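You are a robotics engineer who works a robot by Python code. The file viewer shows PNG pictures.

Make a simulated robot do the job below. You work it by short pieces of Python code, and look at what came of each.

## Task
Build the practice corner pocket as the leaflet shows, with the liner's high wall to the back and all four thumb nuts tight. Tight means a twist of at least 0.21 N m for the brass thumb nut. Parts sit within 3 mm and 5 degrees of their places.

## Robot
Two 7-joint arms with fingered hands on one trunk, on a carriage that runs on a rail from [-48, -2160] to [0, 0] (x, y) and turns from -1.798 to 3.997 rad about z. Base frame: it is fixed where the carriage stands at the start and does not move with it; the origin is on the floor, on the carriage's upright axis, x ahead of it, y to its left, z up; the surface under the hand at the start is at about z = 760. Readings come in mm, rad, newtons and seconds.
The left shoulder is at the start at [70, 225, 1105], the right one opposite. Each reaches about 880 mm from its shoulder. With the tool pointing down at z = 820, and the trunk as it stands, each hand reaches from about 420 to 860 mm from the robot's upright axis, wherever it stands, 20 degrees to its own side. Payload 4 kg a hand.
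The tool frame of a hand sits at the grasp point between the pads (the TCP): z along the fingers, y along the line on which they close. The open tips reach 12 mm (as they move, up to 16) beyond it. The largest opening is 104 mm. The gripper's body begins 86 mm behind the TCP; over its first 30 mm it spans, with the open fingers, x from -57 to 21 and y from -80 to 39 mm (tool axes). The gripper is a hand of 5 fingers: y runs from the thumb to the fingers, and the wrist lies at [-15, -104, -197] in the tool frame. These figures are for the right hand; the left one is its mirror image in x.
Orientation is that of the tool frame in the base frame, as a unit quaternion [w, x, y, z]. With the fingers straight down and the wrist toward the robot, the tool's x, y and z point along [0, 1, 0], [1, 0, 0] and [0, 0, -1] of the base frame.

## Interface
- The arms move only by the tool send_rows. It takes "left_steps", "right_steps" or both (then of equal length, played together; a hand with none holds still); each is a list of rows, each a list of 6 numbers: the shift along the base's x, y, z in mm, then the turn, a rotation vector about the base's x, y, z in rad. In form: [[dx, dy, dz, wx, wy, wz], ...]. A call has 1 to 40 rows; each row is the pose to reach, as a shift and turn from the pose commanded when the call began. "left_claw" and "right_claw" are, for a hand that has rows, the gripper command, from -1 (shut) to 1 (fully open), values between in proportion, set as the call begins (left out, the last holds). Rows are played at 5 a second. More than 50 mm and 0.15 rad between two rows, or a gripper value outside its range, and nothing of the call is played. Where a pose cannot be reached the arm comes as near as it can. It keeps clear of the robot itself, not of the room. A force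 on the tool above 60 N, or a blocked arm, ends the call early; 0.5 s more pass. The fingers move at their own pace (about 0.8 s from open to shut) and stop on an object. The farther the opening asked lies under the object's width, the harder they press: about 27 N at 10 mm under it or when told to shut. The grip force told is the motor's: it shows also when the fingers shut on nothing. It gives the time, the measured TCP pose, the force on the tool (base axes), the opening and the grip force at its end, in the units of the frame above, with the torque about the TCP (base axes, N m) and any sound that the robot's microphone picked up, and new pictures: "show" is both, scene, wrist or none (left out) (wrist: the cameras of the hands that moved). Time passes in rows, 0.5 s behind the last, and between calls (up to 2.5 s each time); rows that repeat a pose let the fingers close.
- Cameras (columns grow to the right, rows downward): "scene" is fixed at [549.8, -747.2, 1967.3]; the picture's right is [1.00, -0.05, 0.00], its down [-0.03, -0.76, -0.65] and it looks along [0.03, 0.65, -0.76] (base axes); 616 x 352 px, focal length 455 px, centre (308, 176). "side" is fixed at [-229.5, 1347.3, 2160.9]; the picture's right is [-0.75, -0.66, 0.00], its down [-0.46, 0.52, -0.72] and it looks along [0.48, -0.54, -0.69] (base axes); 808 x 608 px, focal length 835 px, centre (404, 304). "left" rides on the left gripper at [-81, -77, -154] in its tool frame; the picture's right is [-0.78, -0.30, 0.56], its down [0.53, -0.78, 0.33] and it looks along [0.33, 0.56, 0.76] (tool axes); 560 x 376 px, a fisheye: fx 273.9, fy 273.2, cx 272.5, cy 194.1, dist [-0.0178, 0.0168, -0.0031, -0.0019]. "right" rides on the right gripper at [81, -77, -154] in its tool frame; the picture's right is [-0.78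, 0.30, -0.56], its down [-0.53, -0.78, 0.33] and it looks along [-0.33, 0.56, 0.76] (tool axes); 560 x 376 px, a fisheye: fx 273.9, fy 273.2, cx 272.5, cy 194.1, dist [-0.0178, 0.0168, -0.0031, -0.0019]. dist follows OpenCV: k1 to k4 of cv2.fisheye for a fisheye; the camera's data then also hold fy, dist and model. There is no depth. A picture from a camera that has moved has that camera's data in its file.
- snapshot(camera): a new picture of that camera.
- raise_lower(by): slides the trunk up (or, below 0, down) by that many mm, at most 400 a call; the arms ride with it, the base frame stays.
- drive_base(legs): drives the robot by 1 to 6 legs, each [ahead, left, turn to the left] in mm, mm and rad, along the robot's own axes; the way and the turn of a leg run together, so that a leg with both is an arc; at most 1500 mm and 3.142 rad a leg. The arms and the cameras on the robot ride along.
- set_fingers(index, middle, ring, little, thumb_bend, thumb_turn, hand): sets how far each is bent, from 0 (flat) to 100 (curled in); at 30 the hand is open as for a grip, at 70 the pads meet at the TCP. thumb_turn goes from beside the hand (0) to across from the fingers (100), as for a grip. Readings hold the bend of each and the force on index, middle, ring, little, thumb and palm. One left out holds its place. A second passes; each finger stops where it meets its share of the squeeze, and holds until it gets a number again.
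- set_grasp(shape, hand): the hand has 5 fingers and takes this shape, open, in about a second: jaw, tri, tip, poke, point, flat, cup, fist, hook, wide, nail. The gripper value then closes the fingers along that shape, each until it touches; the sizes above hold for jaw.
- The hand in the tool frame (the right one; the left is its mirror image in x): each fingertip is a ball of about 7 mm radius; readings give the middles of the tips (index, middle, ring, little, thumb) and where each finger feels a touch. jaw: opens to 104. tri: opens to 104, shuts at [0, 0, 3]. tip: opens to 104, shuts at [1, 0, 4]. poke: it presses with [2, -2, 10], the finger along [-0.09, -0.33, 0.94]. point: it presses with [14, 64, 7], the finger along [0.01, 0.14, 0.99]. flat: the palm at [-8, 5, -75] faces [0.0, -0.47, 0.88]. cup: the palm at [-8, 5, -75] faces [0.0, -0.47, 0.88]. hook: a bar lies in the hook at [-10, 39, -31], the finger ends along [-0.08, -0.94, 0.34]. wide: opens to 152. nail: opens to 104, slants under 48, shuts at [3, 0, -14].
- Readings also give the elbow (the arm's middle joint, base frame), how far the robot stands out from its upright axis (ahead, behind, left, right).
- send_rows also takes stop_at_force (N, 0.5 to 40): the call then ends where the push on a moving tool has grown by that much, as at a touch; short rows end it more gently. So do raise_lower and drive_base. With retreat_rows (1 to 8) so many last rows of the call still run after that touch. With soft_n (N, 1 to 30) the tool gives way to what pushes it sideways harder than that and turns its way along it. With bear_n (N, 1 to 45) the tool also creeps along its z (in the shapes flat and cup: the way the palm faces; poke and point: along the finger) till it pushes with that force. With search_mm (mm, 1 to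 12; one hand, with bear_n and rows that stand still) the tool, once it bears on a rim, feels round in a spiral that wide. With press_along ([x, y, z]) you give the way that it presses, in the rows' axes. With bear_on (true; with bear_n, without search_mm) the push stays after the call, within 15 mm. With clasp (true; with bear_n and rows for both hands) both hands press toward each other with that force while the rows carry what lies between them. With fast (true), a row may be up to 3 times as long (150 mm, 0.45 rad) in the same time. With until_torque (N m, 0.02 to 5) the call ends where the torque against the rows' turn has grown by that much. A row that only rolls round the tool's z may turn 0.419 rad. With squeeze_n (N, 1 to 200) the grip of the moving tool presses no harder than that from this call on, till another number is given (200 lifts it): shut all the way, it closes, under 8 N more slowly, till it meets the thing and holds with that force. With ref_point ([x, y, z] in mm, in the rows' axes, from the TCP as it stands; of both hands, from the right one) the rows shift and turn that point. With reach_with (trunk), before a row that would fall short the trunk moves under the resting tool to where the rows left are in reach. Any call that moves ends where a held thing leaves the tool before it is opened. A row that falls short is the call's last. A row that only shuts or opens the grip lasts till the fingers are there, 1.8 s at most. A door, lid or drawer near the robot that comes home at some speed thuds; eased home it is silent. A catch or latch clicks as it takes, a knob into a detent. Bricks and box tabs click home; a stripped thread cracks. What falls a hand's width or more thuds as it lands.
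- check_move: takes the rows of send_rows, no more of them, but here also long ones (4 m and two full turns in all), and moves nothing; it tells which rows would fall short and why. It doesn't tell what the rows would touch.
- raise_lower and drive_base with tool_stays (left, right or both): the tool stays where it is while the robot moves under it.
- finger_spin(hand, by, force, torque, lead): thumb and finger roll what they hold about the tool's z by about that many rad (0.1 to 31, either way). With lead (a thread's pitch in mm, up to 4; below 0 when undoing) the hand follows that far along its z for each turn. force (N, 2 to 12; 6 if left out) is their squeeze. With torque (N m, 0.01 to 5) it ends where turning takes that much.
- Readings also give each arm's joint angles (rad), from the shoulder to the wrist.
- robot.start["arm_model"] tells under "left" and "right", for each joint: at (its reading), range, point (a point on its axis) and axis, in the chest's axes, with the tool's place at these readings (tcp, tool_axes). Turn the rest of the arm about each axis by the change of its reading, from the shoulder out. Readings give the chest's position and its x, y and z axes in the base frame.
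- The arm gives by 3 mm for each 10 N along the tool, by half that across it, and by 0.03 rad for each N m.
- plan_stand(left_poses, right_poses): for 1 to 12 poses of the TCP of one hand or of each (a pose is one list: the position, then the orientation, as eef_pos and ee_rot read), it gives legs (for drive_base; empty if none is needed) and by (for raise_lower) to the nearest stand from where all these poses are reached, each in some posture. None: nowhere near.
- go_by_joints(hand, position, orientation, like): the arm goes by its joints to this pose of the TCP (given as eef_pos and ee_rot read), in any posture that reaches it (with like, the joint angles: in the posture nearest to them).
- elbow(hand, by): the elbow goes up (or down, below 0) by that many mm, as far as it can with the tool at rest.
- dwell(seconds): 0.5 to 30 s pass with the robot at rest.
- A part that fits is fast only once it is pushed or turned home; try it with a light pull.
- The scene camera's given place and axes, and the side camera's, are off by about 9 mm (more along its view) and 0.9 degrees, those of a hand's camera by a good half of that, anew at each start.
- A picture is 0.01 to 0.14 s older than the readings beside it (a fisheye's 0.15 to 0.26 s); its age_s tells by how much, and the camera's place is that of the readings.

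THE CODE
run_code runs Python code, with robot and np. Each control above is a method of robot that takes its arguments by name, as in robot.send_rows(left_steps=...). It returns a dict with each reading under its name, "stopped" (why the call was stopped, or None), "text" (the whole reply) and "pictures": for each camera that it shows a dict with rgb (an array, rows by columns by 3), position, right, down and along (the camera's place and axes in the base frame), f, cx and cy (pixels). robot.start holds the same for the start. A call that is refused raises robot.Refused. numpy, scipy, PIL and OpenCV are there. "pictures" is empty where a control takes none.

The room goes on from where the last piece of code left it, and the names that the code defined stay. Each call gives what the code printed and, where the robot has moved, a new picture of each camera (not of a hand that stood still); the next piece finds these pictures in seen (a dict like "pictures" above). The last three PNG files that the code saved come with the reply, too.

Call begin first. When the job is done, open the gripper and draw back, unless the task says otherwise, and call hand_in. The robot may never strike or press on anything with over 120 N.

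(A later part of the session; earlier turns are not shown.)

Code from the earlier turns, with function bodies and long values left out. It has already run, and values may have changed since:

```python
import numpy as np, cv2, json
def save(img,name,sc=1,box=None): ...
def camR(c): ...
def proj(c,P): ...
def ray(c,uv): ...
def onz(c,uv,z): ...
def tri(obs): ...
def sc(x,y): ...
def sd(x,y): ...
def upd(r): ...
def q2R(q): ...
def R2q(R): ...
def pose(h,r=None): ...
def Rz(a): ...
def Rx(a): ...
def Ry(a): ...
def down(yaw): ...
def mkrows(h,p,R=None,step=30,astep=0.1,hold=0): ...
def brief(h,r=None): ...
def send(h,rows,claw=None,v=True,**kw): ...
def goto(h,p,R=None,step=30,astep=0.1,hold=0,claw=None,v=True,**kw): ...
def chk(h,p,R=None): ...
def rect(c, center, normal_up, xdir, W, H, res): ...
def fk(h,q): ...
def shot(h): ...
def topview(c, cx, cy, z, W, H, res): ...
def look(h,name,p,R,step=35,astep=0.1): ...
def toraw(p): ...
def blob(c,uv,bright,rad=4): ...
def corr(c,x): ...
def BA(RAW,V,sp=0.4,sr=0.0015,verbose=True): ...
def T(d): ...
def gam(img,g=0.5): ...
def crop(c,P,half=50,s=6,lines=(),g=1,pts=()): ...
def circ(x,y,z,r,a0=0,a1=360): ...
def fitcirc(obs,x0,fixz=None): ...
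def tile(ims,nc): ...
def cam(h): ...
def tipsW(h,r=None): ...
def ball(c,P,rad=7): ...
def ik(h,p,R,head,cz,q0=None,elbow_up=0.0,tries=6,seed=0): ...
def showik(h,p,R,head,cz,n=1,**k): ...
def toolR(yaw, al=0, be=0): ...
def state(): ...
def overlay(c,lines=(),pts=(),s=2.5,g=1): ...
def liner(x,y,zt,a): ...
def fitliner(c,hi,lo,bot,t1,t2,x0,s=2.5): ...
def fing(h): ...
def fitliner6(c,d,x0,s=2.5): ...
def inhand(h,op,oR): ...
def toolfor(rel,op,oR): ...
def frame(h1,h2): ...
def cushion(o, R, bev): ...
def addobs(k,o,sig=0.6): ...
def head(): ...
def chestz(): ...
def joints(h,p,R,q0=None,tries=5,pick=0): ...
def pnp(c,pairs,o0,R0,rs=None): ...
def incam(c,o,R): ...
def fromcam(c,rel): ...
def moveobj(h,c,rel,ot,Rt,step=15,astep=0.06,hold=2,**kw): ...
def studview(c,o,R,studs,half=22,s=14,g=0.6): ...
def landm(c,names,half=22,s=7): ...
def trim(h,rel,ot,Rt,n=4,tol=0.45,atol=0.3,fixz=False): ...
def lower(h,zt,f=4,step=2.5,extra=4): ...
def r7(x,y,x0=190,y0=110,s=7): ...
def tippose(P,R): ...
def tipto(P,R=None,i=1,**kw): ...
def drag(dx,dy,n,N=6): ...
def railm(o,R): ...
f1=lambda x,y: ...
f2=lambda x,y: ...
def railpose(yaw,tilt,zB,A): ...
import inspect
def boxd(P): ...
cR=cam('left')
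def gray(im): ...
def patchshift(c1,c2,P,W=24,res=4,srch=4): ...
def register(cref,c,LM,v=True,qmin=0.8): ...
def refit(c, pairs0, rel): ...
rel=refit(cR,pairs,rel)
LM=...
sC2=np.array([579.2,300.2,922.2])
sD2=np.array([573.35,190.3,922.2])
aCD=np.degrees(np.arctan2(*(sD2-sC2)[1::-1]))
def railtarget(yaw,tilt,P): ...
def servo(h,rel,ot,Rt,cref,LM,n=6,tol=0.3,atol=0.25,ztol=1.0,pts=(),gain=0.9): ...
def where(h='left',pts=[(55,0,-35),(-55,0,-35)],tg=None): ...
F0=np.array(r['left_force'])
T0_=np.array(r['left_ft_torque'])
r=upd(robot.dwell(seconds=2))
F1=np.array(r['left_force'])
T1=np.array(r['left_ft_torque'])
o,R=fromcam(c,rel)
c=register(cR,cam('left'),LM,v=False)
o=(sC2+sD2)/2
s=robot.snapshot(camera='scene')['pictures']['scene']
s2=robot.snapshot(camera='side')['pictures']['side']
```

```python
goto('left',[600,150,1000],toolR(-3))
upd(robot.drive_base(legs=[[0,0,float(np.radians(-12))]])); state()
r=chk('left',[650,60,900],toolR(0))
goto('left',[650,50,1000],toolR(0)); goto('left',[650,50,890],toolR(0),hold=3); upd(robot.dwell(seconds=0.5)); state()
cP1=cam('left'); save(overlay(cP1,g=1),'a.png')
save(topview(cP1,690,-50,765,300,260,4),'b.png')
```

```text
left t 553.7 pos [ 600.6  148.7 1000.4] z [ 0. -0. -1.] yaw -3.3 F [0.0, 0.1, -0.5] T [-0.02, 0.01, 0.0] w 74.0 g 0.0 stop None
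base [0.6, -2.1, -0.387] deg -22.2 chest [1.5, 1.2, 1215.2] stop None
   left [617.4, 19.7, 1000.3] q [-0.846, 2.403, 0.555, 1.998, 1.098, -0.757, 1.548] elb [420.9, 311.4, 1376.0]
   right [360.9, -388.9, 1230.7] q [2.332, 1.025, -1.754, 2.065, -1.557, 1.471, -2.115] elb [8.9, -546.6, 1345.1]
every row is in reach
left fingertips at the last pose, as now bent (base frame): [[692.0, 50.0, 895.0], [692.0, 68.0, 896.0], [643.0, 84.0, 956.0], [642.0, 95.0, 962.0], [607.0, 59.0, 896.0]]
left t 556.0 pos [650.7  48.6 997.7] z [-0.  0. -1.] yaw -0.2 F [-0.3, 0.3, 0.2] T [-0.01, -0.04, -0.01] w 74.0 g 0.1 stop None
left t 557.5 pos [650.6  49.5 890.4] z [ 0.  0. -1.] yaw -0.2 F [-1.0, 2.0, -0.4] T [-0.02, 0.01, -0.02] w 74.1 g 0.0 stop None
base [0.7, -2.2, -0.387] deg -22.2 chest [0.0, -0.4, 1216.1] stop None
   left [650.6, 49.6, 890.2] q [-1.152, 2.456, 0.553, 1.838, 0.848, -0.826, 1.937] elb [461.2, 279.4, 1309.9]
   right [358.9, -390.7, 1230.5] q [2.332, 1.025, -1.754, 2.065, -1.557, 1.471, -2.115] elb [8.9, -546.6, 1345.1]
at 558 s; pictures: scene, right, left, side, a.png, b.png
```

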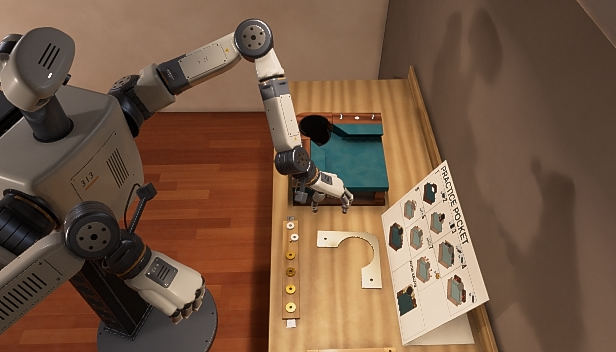

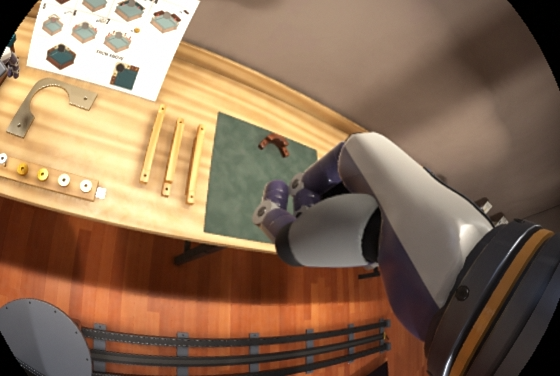

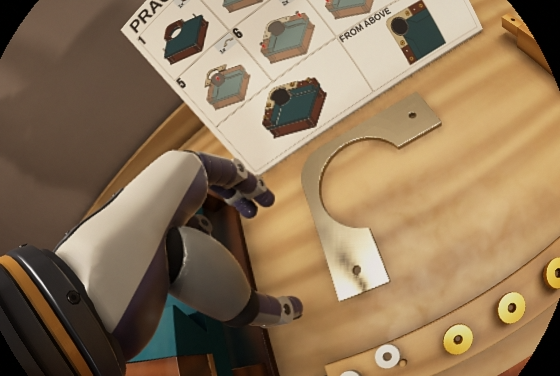

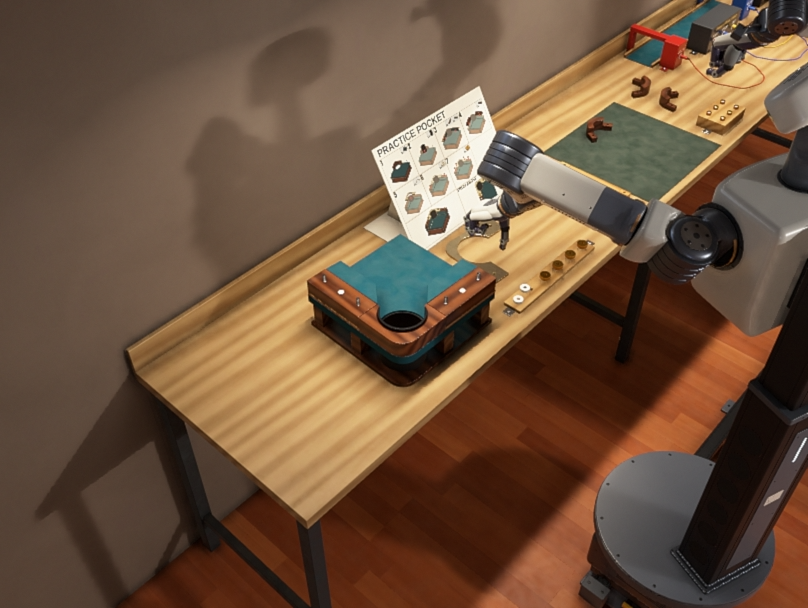

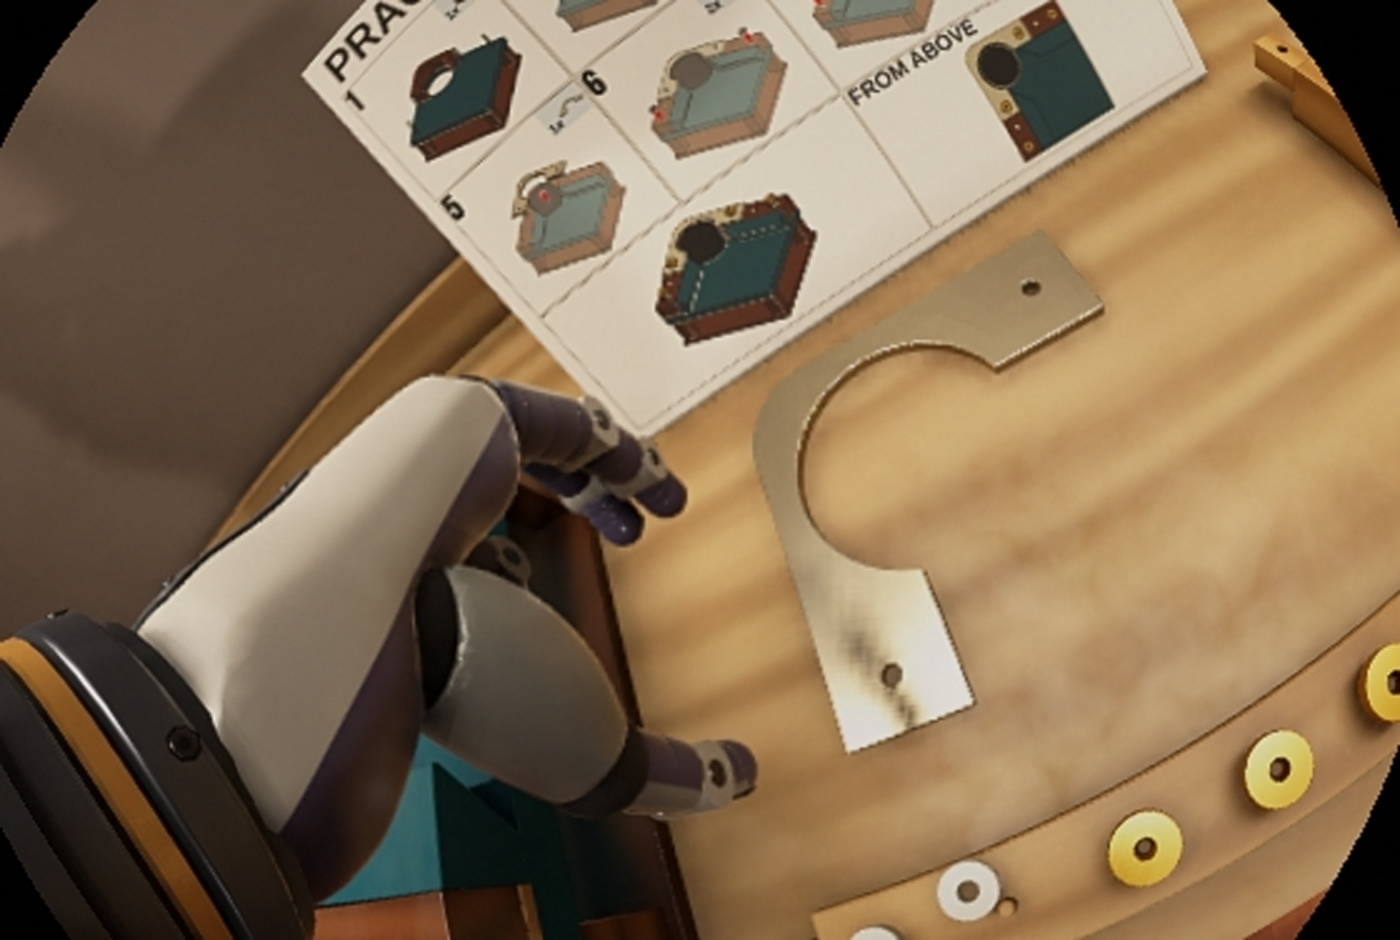

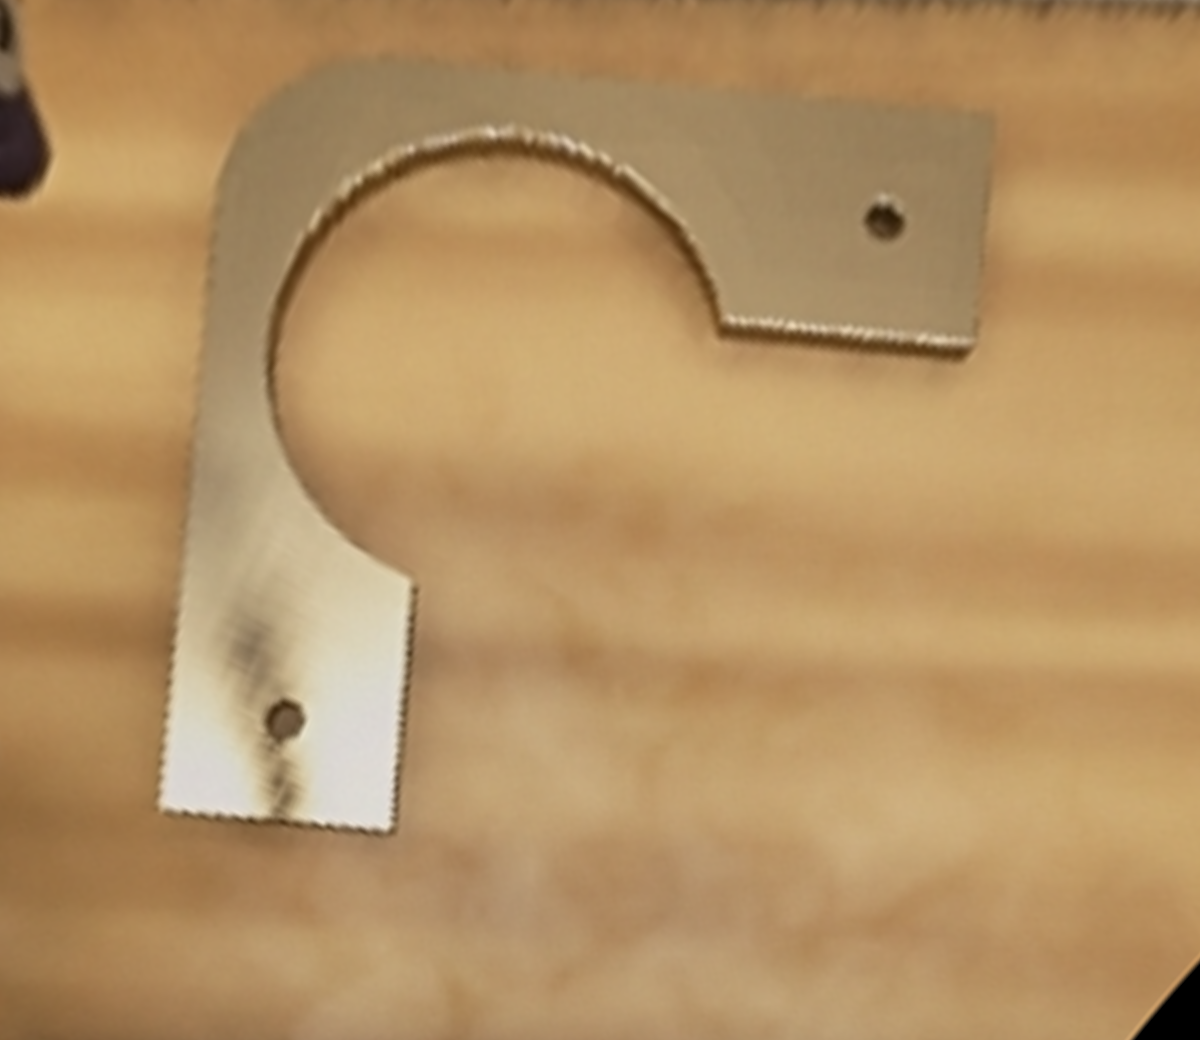

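```python
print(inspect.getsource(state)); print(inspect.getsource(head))
for hd,by in [(-22,0),(-40,0),(-60,0),(-60,-110),(-75,-100)]:
    print('head',hd,'y',by)
    for p,yaw in [((772,30,771),41),((575,446,915),132)]:
        showik('left',np.array(p)-[0,by,0],toolR(yaw),hd,1180,n=2,tries=4,q0=[1.3,1,-1,1.4,1.3,-1.3,0.3])
```

```text
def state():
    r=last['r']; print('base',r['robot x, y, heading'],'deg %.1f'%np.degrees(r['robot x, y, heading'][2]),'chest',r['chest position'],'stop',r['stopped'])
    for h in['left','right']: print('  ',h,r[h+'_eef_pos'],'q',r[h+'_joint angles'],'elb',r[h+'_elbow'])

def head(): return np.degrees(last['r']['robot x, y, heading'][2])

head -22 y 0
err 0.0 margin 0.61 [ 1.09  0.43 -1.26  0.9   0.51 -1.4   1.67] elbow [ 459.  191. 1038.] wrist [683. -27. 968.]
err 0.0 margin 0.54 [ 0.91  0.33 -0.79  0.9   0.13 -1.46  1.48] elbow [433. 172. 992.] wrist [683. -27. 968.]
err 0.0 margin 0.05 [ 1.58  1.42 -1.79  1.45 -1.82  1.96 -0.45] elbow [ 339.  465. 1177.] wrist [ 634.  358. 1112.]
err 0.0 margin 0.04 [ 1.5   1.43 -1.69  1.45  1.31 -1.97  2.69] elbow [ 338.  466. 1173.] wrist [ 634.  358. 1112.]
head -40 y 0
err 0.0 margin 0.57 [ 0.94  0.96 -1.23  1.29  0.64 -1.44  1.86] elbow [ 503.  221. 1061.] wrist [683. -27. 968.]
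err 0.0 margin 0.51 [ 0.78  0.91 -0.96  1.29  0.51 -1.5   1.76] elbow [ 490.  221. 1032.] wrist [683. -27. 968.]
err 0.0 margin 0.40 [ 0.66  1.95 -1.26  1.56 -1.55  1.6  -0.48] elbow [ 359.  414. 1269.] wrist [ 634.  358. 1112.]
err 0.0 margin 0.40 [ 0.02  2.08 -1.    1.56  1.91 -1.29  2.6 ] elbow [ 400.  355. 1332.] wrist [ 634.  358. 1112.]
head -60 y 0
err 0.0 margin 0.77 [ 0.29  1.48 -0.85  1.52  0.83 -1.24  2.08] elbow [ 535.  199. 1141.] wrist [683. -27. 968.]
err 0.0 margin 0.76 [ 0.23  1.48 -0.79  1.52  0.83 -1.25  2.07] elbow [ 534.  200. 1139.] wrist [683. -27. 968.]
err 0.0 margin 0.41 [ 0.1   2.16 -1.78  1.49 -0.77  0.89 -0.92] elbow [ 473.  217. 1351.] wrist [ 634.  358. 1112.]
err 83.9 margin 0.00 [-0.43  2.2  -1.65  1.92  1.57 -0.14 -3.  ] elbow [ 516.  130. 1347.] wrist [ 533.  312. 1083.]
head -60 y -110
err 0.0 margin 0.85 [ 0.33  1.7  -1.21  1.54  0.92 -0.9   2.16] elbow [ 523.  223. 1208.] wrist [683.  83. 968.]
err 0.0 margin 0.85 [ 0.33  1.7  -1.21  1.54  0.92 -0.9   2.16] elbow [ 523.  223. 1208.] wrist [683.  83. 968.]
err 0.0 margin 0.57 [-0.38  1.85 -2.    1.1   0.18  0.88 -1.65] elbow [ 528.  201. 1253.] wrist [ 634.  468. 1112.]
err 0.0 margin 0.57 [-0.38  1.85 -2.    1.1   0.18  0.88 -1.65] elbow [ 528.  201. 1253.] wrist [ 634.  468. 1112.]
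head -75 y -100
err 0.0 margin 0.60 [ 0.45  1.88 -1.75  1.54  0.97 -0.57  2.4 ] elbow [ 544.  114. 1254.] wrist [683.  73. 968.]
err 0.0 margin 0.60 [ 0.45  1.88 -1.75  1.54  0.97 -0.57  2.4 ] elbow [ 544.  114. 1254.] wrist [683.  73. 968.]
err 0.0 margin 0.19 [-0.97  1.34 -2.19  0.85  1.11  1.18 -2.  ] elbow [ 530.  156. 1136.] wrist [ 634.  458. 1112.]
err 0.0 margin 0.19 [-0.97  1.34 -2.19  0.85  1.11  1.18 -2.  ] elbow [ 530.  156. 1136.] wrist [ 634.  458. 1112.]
at 558 s; pictures: none, as the robot has not moved
```

```python
goto('left',[640,160,1060],toolR(0))
upd(robot.drive_base(legs=[[0,0,float(np.radians(-17.8))]])); state()
upd(robot.raise_lower(by=float(1170-chestz()))); state()
joints('left',[680,20,1010],toolR(41),q0=[0.94,0.96,-1.23,1.29,0.64,-1.44,1.86],tries=1)
goto('left',[725,10,850],toolR(41),hold=3); upd(robot.dwell(seconds=0.5)); state()
cP2=cam('left'); save(overlay(cP2,g=1),'a.png')
save(topview(cP2,690,-50,767,300,260,4),'b.png')
```

```text
left t 560.0 pos [ 638.1  159.  1063.1] z [-0.  0. -1.] yaw -0.1 F [0.8, 0.3, 0.1] T [0.01, 0.0, -0.01] w 74.1 g 0.0 stop None
base [-2.2, 0.6, -0.703] deg -40.3 chest [0.3, 0.2, 1215.3] stop None
   left [655.1, -46.6, 1062.6] q [-0.461, 2.121, 0.319, 2.011, 1.279, -0.913, 1.309] elb [458.3, 281.5, 1370.1]
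   right [220.3, -484.2, 1230.5] q [2.332, 1.025, -1.754, 2.065, -1.557, 1.471, -2.115] elb [-159.7, -525.0, 1345.4]
base [-2.1, 0.7, -0.703] deg -40.3 chest [0.4, -0.2, 1170.9] stop None
   left [655.6, -46.3, 1017.7] q [-0.463, 2.119, 0.319, 2.012, 1.276, -0.915, 1.309] elb [458.6, 282.3, 1326.6]
   right [220.6, -483.2, 1185.1] q [2.328, 1.025, -1.752, 2.066, -1.559, 1.471, -2.114] elb [-163.2, -524.2, 1300.6]
ik 0.008855179401667659 0.1526051639146988 [ 1.87  1.19 -1.83  1.86  1.1  -1.85  1.99] [ 505.  271. 1209.]
left t 567.9 pos [ 680.    20.4 1009.7] z [ 0. -0. -1.] yaw 41.2 F [1.3, 0.1, -0.6] T [0.0, 0.01, -0.02] w 74.1 g 0.1 stop None
base [-2.1, 0.7, -0.703] deg -40.3 chest [-0.6, -1.0, 1173.6] stop None
   left [680.0, 20.4, 1009.7] q [1.778, 1.19, -1.726, 1.859, 1.07, -1.88, 1.984] elb [505.8, 271.1, 1199.8]
   right [220.7, -483.5, 1184.8] q [2.327, 1.028, -1.758, 2.073, -1.564, 1.466, -2.11] elb [-163.3, -524.6, 1301.8]
left t 569.8 pos [723.8   8.6 852. ] z [-0.  0. -1.] yaw 40.7 F [-0.2, 0.7, -0.3] T [0.0, 0.0, -0.01] w 74.1 g 0.0 stop None
base [-2.1, 0.7, -0.703] deg -40.3 chest [-0.7, -0.9, 1173.6] stop None
   left [724.2, 8.6, 852.1] q [1.497, 1.068, -1.841, 1.606, 0.932, -1.527, 2.073] elb [522.9, 232.5, 1153.5]
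   right [220.6, -483.5, 1184.9] q [2.334, 1.026, -1.765, 2.072, -1.562, 1.463, -2.11] elb [-163.2, -526.8, 1304.5]
at 570 s; pictures: scene, right, left, side, a.png, b.png
```

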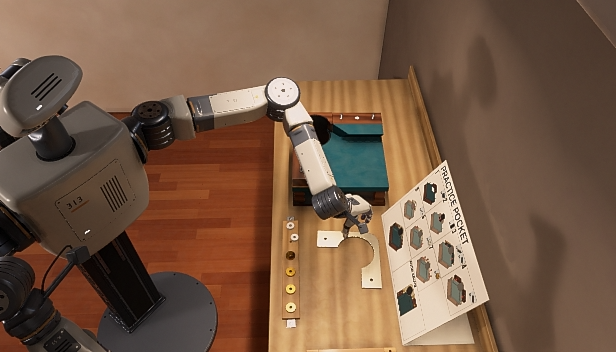

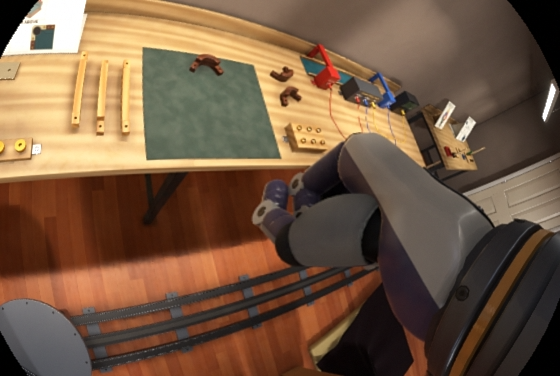

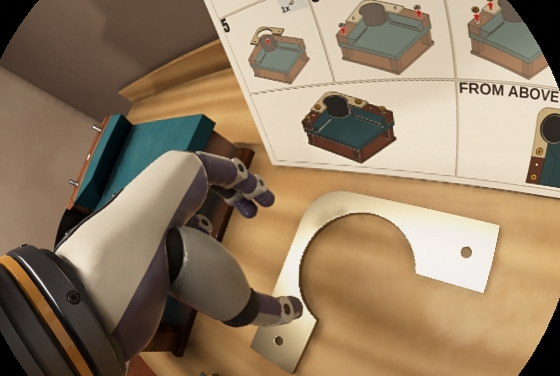

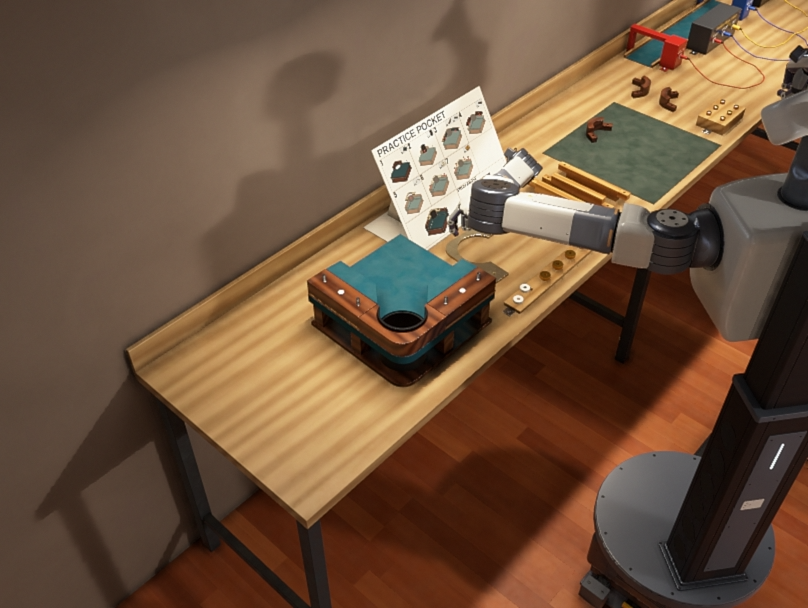

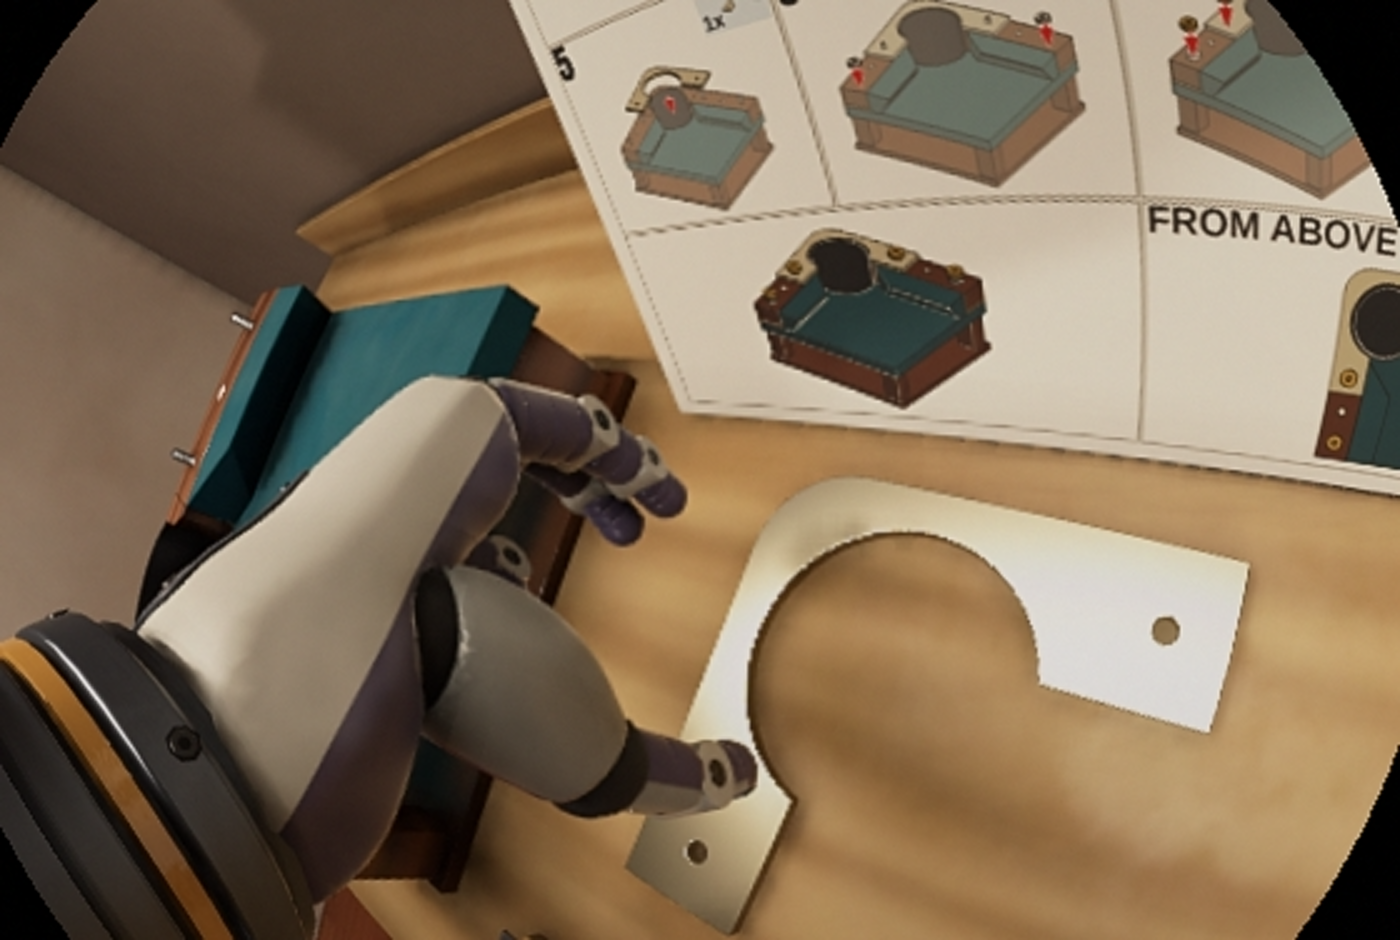

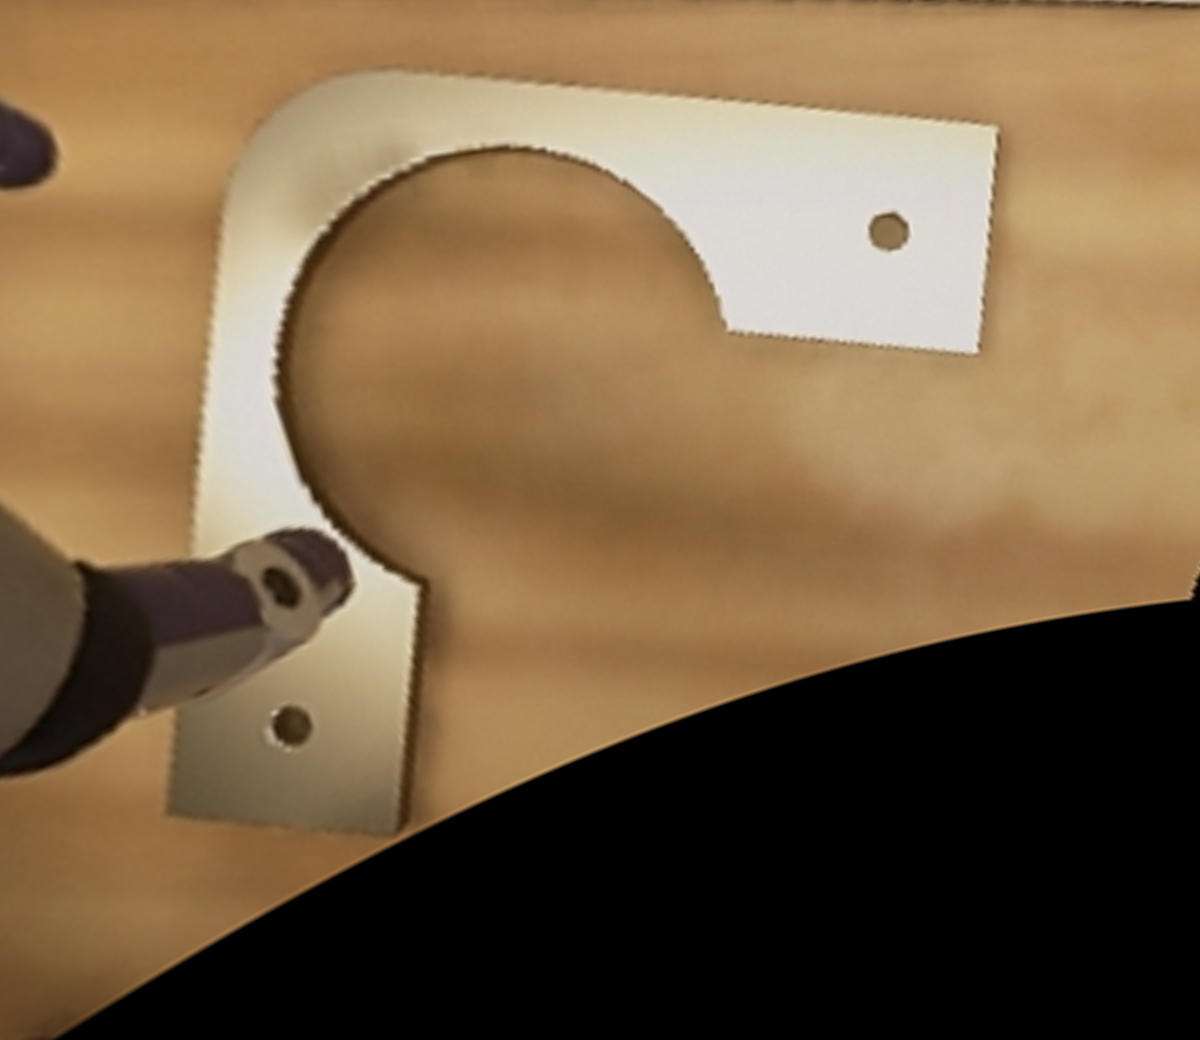

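```python
def tv2w(px,cx,cy,z,W,H,res): return np.array([cx-(px[1]-H*res/2)/res,cy-(px[0]-W*res/2)/res,z])
A1={'h1':(286,718),'h2':(885,217),'a_o':(160,808),'a_i':(394,828),'a_t':(411,577),'b_o':(996,114),'b_i':(973,338),'b_t':(722,315)}
A2={'h1':(289,728),'h2':(888,231),'a_o':(167,813),'a_i':(396,834),'a_t':(419,586),'b_o':(998,128),'b_i':(978,353),'b_t':(728,329)}
PP={}
for k in A1:
    u1=proj(cP1,tv2w(A1[k],690,-50,765,300,260,4))[0]; u2=proj(cP2,tv2w(A2[k],690,-50,767,300,260,4))[0]
    PP[k],e=tri([(cP1,u1),(cP2,u2)]); print(k,PP[k],e)
print(np.linalg.norm(PP['h1']-PP['h2']))
save(tile([crop(cP1,PP['b_i'],14,20,g=0.8),crop(cP2,PP['a_i']+[20,0,0],14,20,g=0.7),crop(cP2,PP['h1'],14,20,g=0.7),crop(cP2,PP['h2'],14,20),crop(cP1,PP['h2'],14,20),crop(cP1,PP['b_t'],14,20)],3),'a.png')
print(cP1['position'],cP2['position'])
```

```text
h1 [639.1   26.94 769.52] [array([0.6, 0. ]), array([-0.4, -0.4])]
h2 [ 762.31 -120.88  769.38] [array([ 0.8, -0.2]), array([-1. , -0.7])]
a_o [617.24  58.49 767.65] [array([0.6, 0.1]), array([-0.4, -0.4])]
a_i [612.33   0.7  768.48] [array([ 0.4, -0. ]), array([-0.3, -0.3])]
a_t [674.11  -4.05 767.84] [array([1., 0.]), array([-0.8, -0.8])]
b_o [ 787.74 -148.15  769.39] [array([ 0.7, -0.2]), array([-0.9, -0.6])]
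b_i [ 732.17 -142.69  770.04] [array([ 1.1, -0.4]), array([-1.3, -0.9])]
b_t [738.21 -81.01 768.99] [array([ 1.1, -0.1]), array([-1.2, -0.9])]
192.42745866929644
[ 573.45  -35.39 1046.39] [ 723.08 -106.1  1007.49]
at 570 s; pictures: a.png
```

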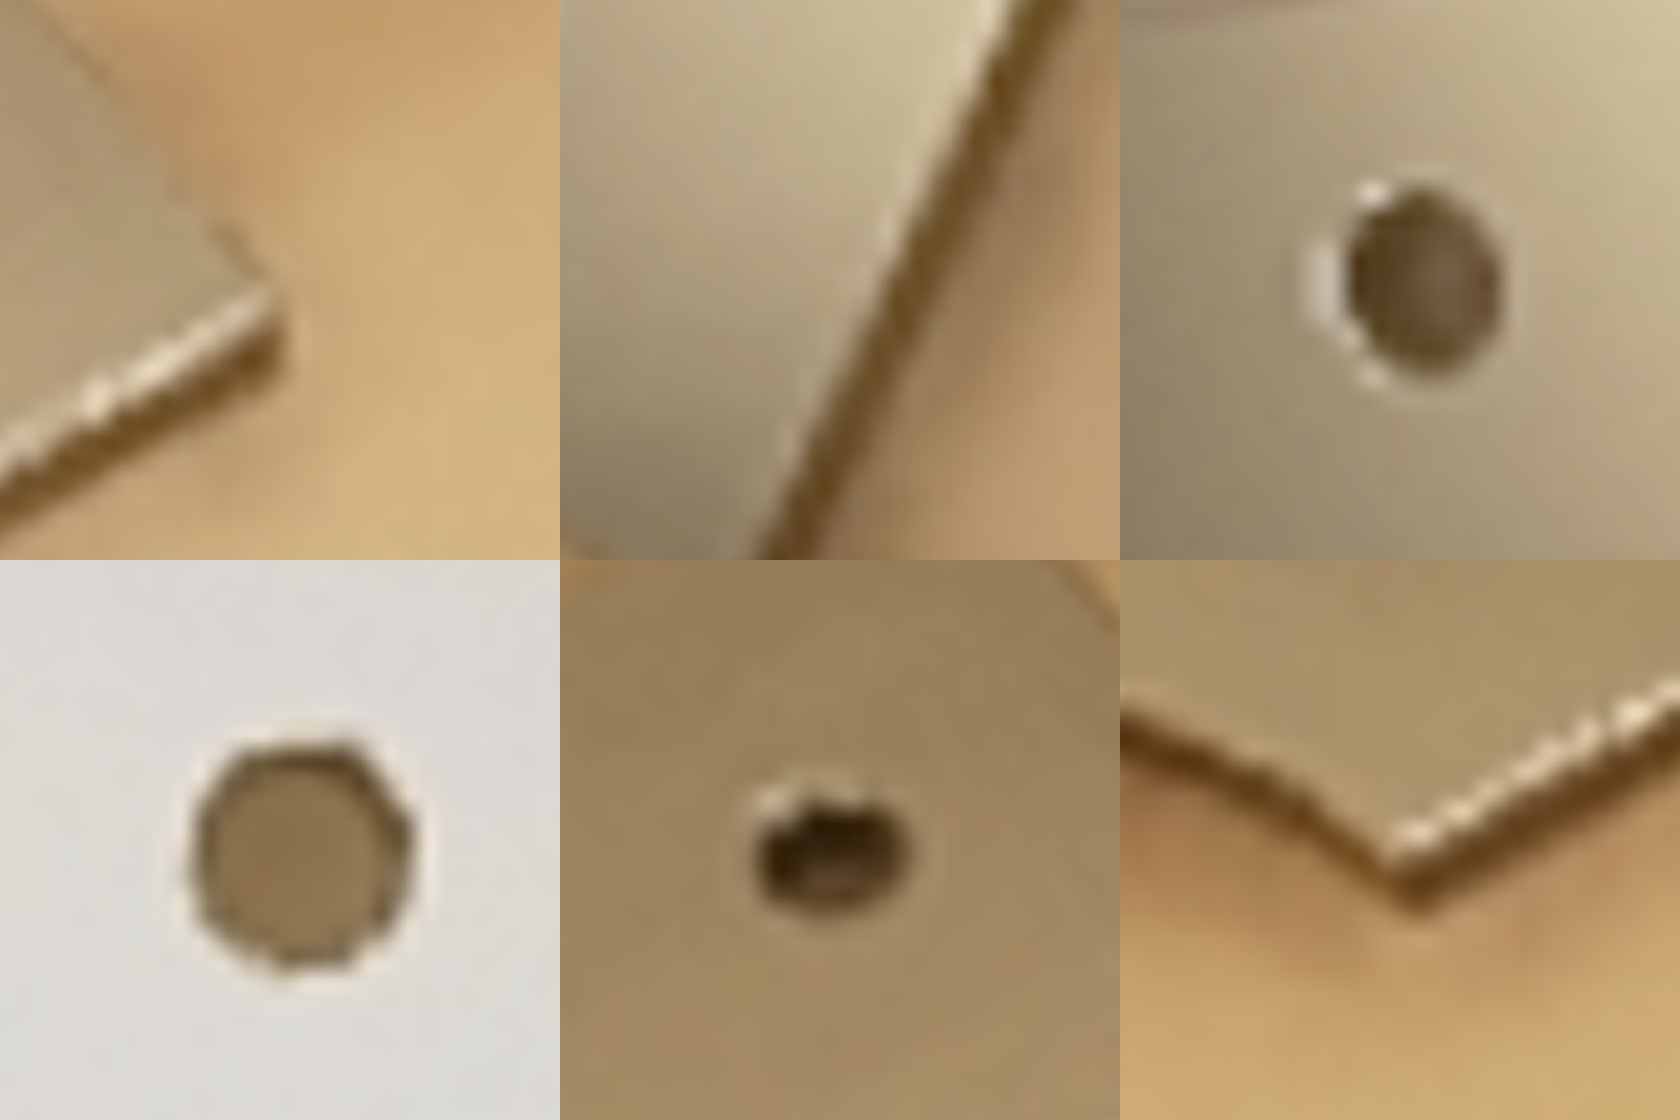

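```python
HD=96.2
def platem(o,R):
    s=np.sqrt(0.5); e1=np.array([s,-s,0]); e2=np.array([s,s,0])   # plate frame: x to the corner; h1 at +y, h2 at -y
    def P(a,b): return np.array([HD,0,0])+a*e2+b*e1   # a,b from the crossing of the hole lines
    pts=[P(28,-160)]; 
    pts+=[P(28-38+38*np.cos(t),28-38+38*np.sin(t)) for t in np.linspace(0,np.pi/2,15)]
    pts+=[P(-160,28),P(-160,-28)]
    cc=-45; rr=58; t0=np.arcsin((-28-cc)/rr)
    pts+=[P(cc+rr*np.cos(t),cc+rr*np.sin(t)) for t in np.linspace(np.pi-t0,-np.pi/2+t0,40)]
    pts+=[P(-28,-160),P(28,-160)]
    pts=np.array(pts); L=np.concatenate([np.linspace(pts[i],pts[i+1],6) for i in range(len(pts)-1)])
    return [L@R.T+o]+[circ(0,y,0,4.8)@R.T+o for y in(HD,-HD)]
oP=(PP['h1']+PP['h2'])/2; d=PP['h1']-PP['h2']; aP=np.degrees(np.arctan2(d[1],d[0]))-90; RP=Rz(aP); print(oP,aP)
save(overlay(cP2,platem(oP,RP),g=1),'b.png')
G=oP+RP@[106.5,0,0]; Rg=toolR(aP)
goto('left',[G[0]-5,G[1]-4,800],Rg,claw=-0.15,squeeze_n=200,hold=4); fing('left')
goto('left',[G[0],G[1],786],Rg,hold=3); print(tipsW('left'))
c=cam('left'); cP3=c; save(overlay(c,platem(oP,RP),[p-[0,0,p[2]-768] for p in tipsW('left')[[0,1,4]]]),'a.png')
```

```text
[700.71 -46.97 769.45] 39.81078500698834
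left t 571.8 pos [778.4  19.4 799.9] z [-0.  0. -1.] yaw 40.0 F [-0.5, -0.1, -0.4] T [0.0, -0.02, 0.02] w 43.6 g 0.3 stop None
  bend [53.0, 53.0, 95.0, 96.0, 53.0, 100.0] ff [0.0, 0.1, 0.0, 0.0, 0.0, 0.1] w 43.6 g 0.3
  tips [[-9.0, 29.3, 4.2], [9.3, 29.2, 4.1], [25.8, -6.8, -54.3], [36.8, -7.9, -62.4], [-0.1, -29.9, 3.1]]
left t 572.9 pos [783.7  21.1 784.7] z [-0.  0. -1.] yaw 39.4 F [-0.3, 0.2, -0.5] T [0.0, 0.01, -0.01] w 43.6 g 0.1 stop None
[[812.04  32.76 780.46]
 [800.34  46.83 780.59]
 [762.16  36.66 839.05]
 [754.34  44.45 847.17]
 [760.66   2.03 781.63]]
at 573 s; pictures: scene, left, side, b.png, a.png
```

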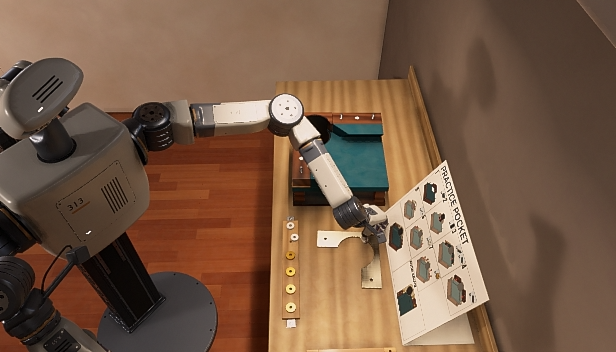

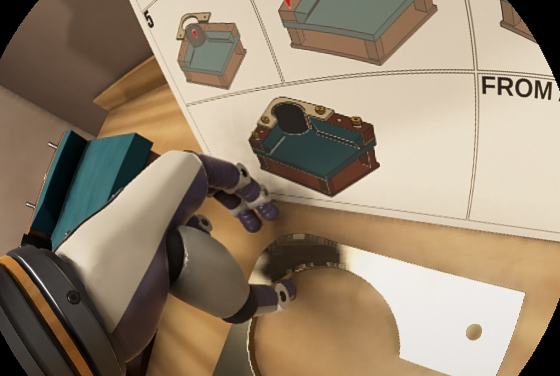

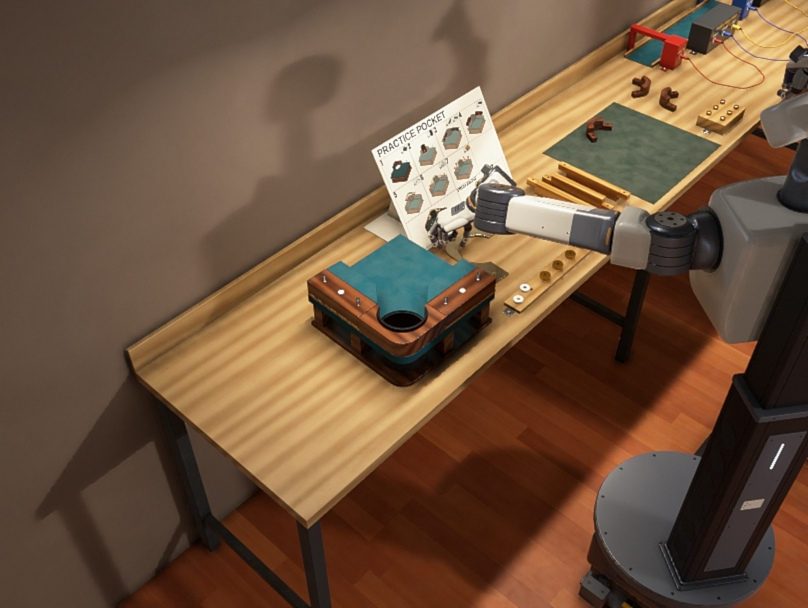

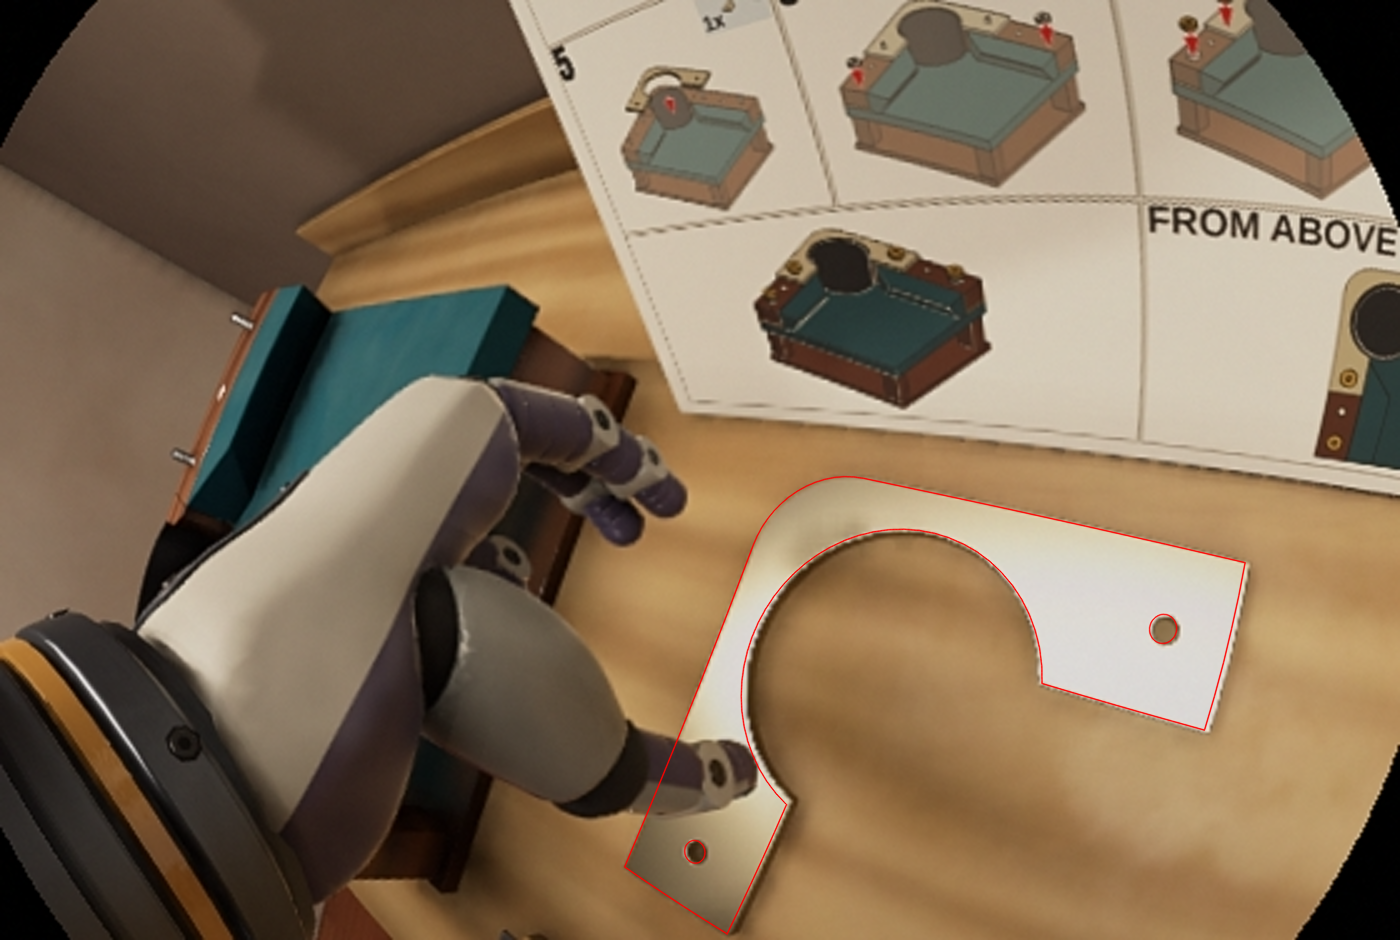

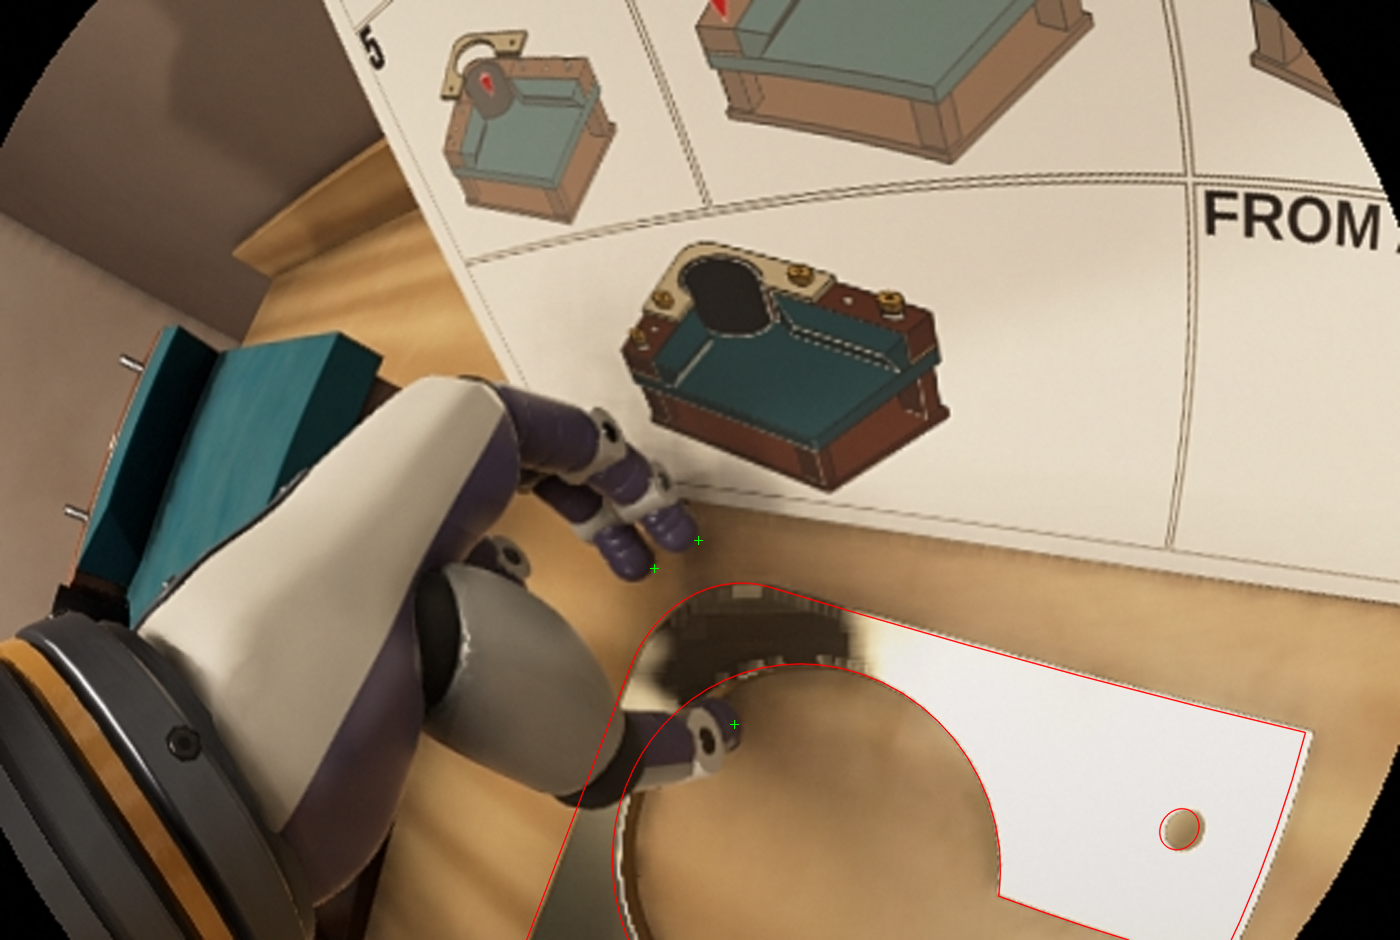

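```python
f=Rg[:,1]
send('left',[[-1.2*f[0],-1.2*f[1],-1.5*(i+1),0,0,0] for i in range(14)],stop_at_force=2.5); print(tipsW('left'))
send('left',[[0,0,0,0,0,0]]*4,bear_n=2); fing('left')
send('left',[[0,0,0,0,0,0]]*8,claw=-1,bear_n=2); fing('left'); print(tipsW('left'))
c=cam('left'); cP4=c; save(overlay(c,platem(oP,RP)),'a.png')
```

```text
left t 575.6 pos [781.5  18.8 772.9] z [-0.  0. -1.] yaw 39.4 F [-0.6, 0.5, 0.8] T [-0.02, 0.02, 0.0] w 43.7 g 0.0 stop stopped in row 11 (left hand): the force on the tool changed by as much as was asked; the commanded pose now lies on the row's line, as far along as the tool got
[[809.84  30.46 768.66]
 [798.14  44.53 768.79]
 [759.96  34.36 827.25]
 [752.14  42.15 835.37]
 [758.46  -0.27 769.83]]
left t 576.9 pos [781.4  18.7 772.7] z [-0.  0. -1.] yaw 39.4 F [-0.4, 0.4, 2.3] T [-0.03, 0.0, 0.01] w 44.5 g 0.0 stop None
  bend [53.0, 53.0, 95.0, 96.0, 53.0, 100.0] ff [0.7, 0.4, 0.0, 0.1, 1.3, 0.0] w 44.5 g 0.0
  tips [[-9.0, 29.3, 4.2], [9.3, 29.2, 4.1], [25.8, -6.8, -54.3], [36.8, -7.9, -62.4], [-0.1, -29.9, 3.1]]
   left_touch [[-13.5, 30.3, 12.0], [13.5, 27.9, 12.4], None, None, [-3.4, -33.2, 11.8]]
left t 579.1 pos [780.7  19.3 776.6] z [ 0. -0. -1.] yaw 39.9 F [-0.1, 0.8, 6.8] T [-0.03, -0.03, 0.1] w 13.7 g 26.5 stop None
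  bend [68.0, 65.0, 100.0, 100.0, 63.0, 100.0] ff [13.6, 15.9, 0.1, 0.1, 26.9, 0.0] w 13.7 g 26.5
  tips [[-9.2, 11.2, 2.9], [9.3, 14.6, 2.7], [23.8, -6.1, -63.1], [35.4, -7.3, -67.7], [-2.4, -13.2, 1.9]]
   left_touch [[-6.9, 12.0, 10.5], [6.4, 12.2, 9.8], None, None, [2.8, -14.7, 10.2]]
[[795.2   19.43 773.74]
 [785.93  35.79 773.86]
 [760.57  33.85 839.59]
 [752.19  41.99 844.14]
 [772.13   8.98 774.71]]
at 579 s; pictures: scene, left, side, a.png
```

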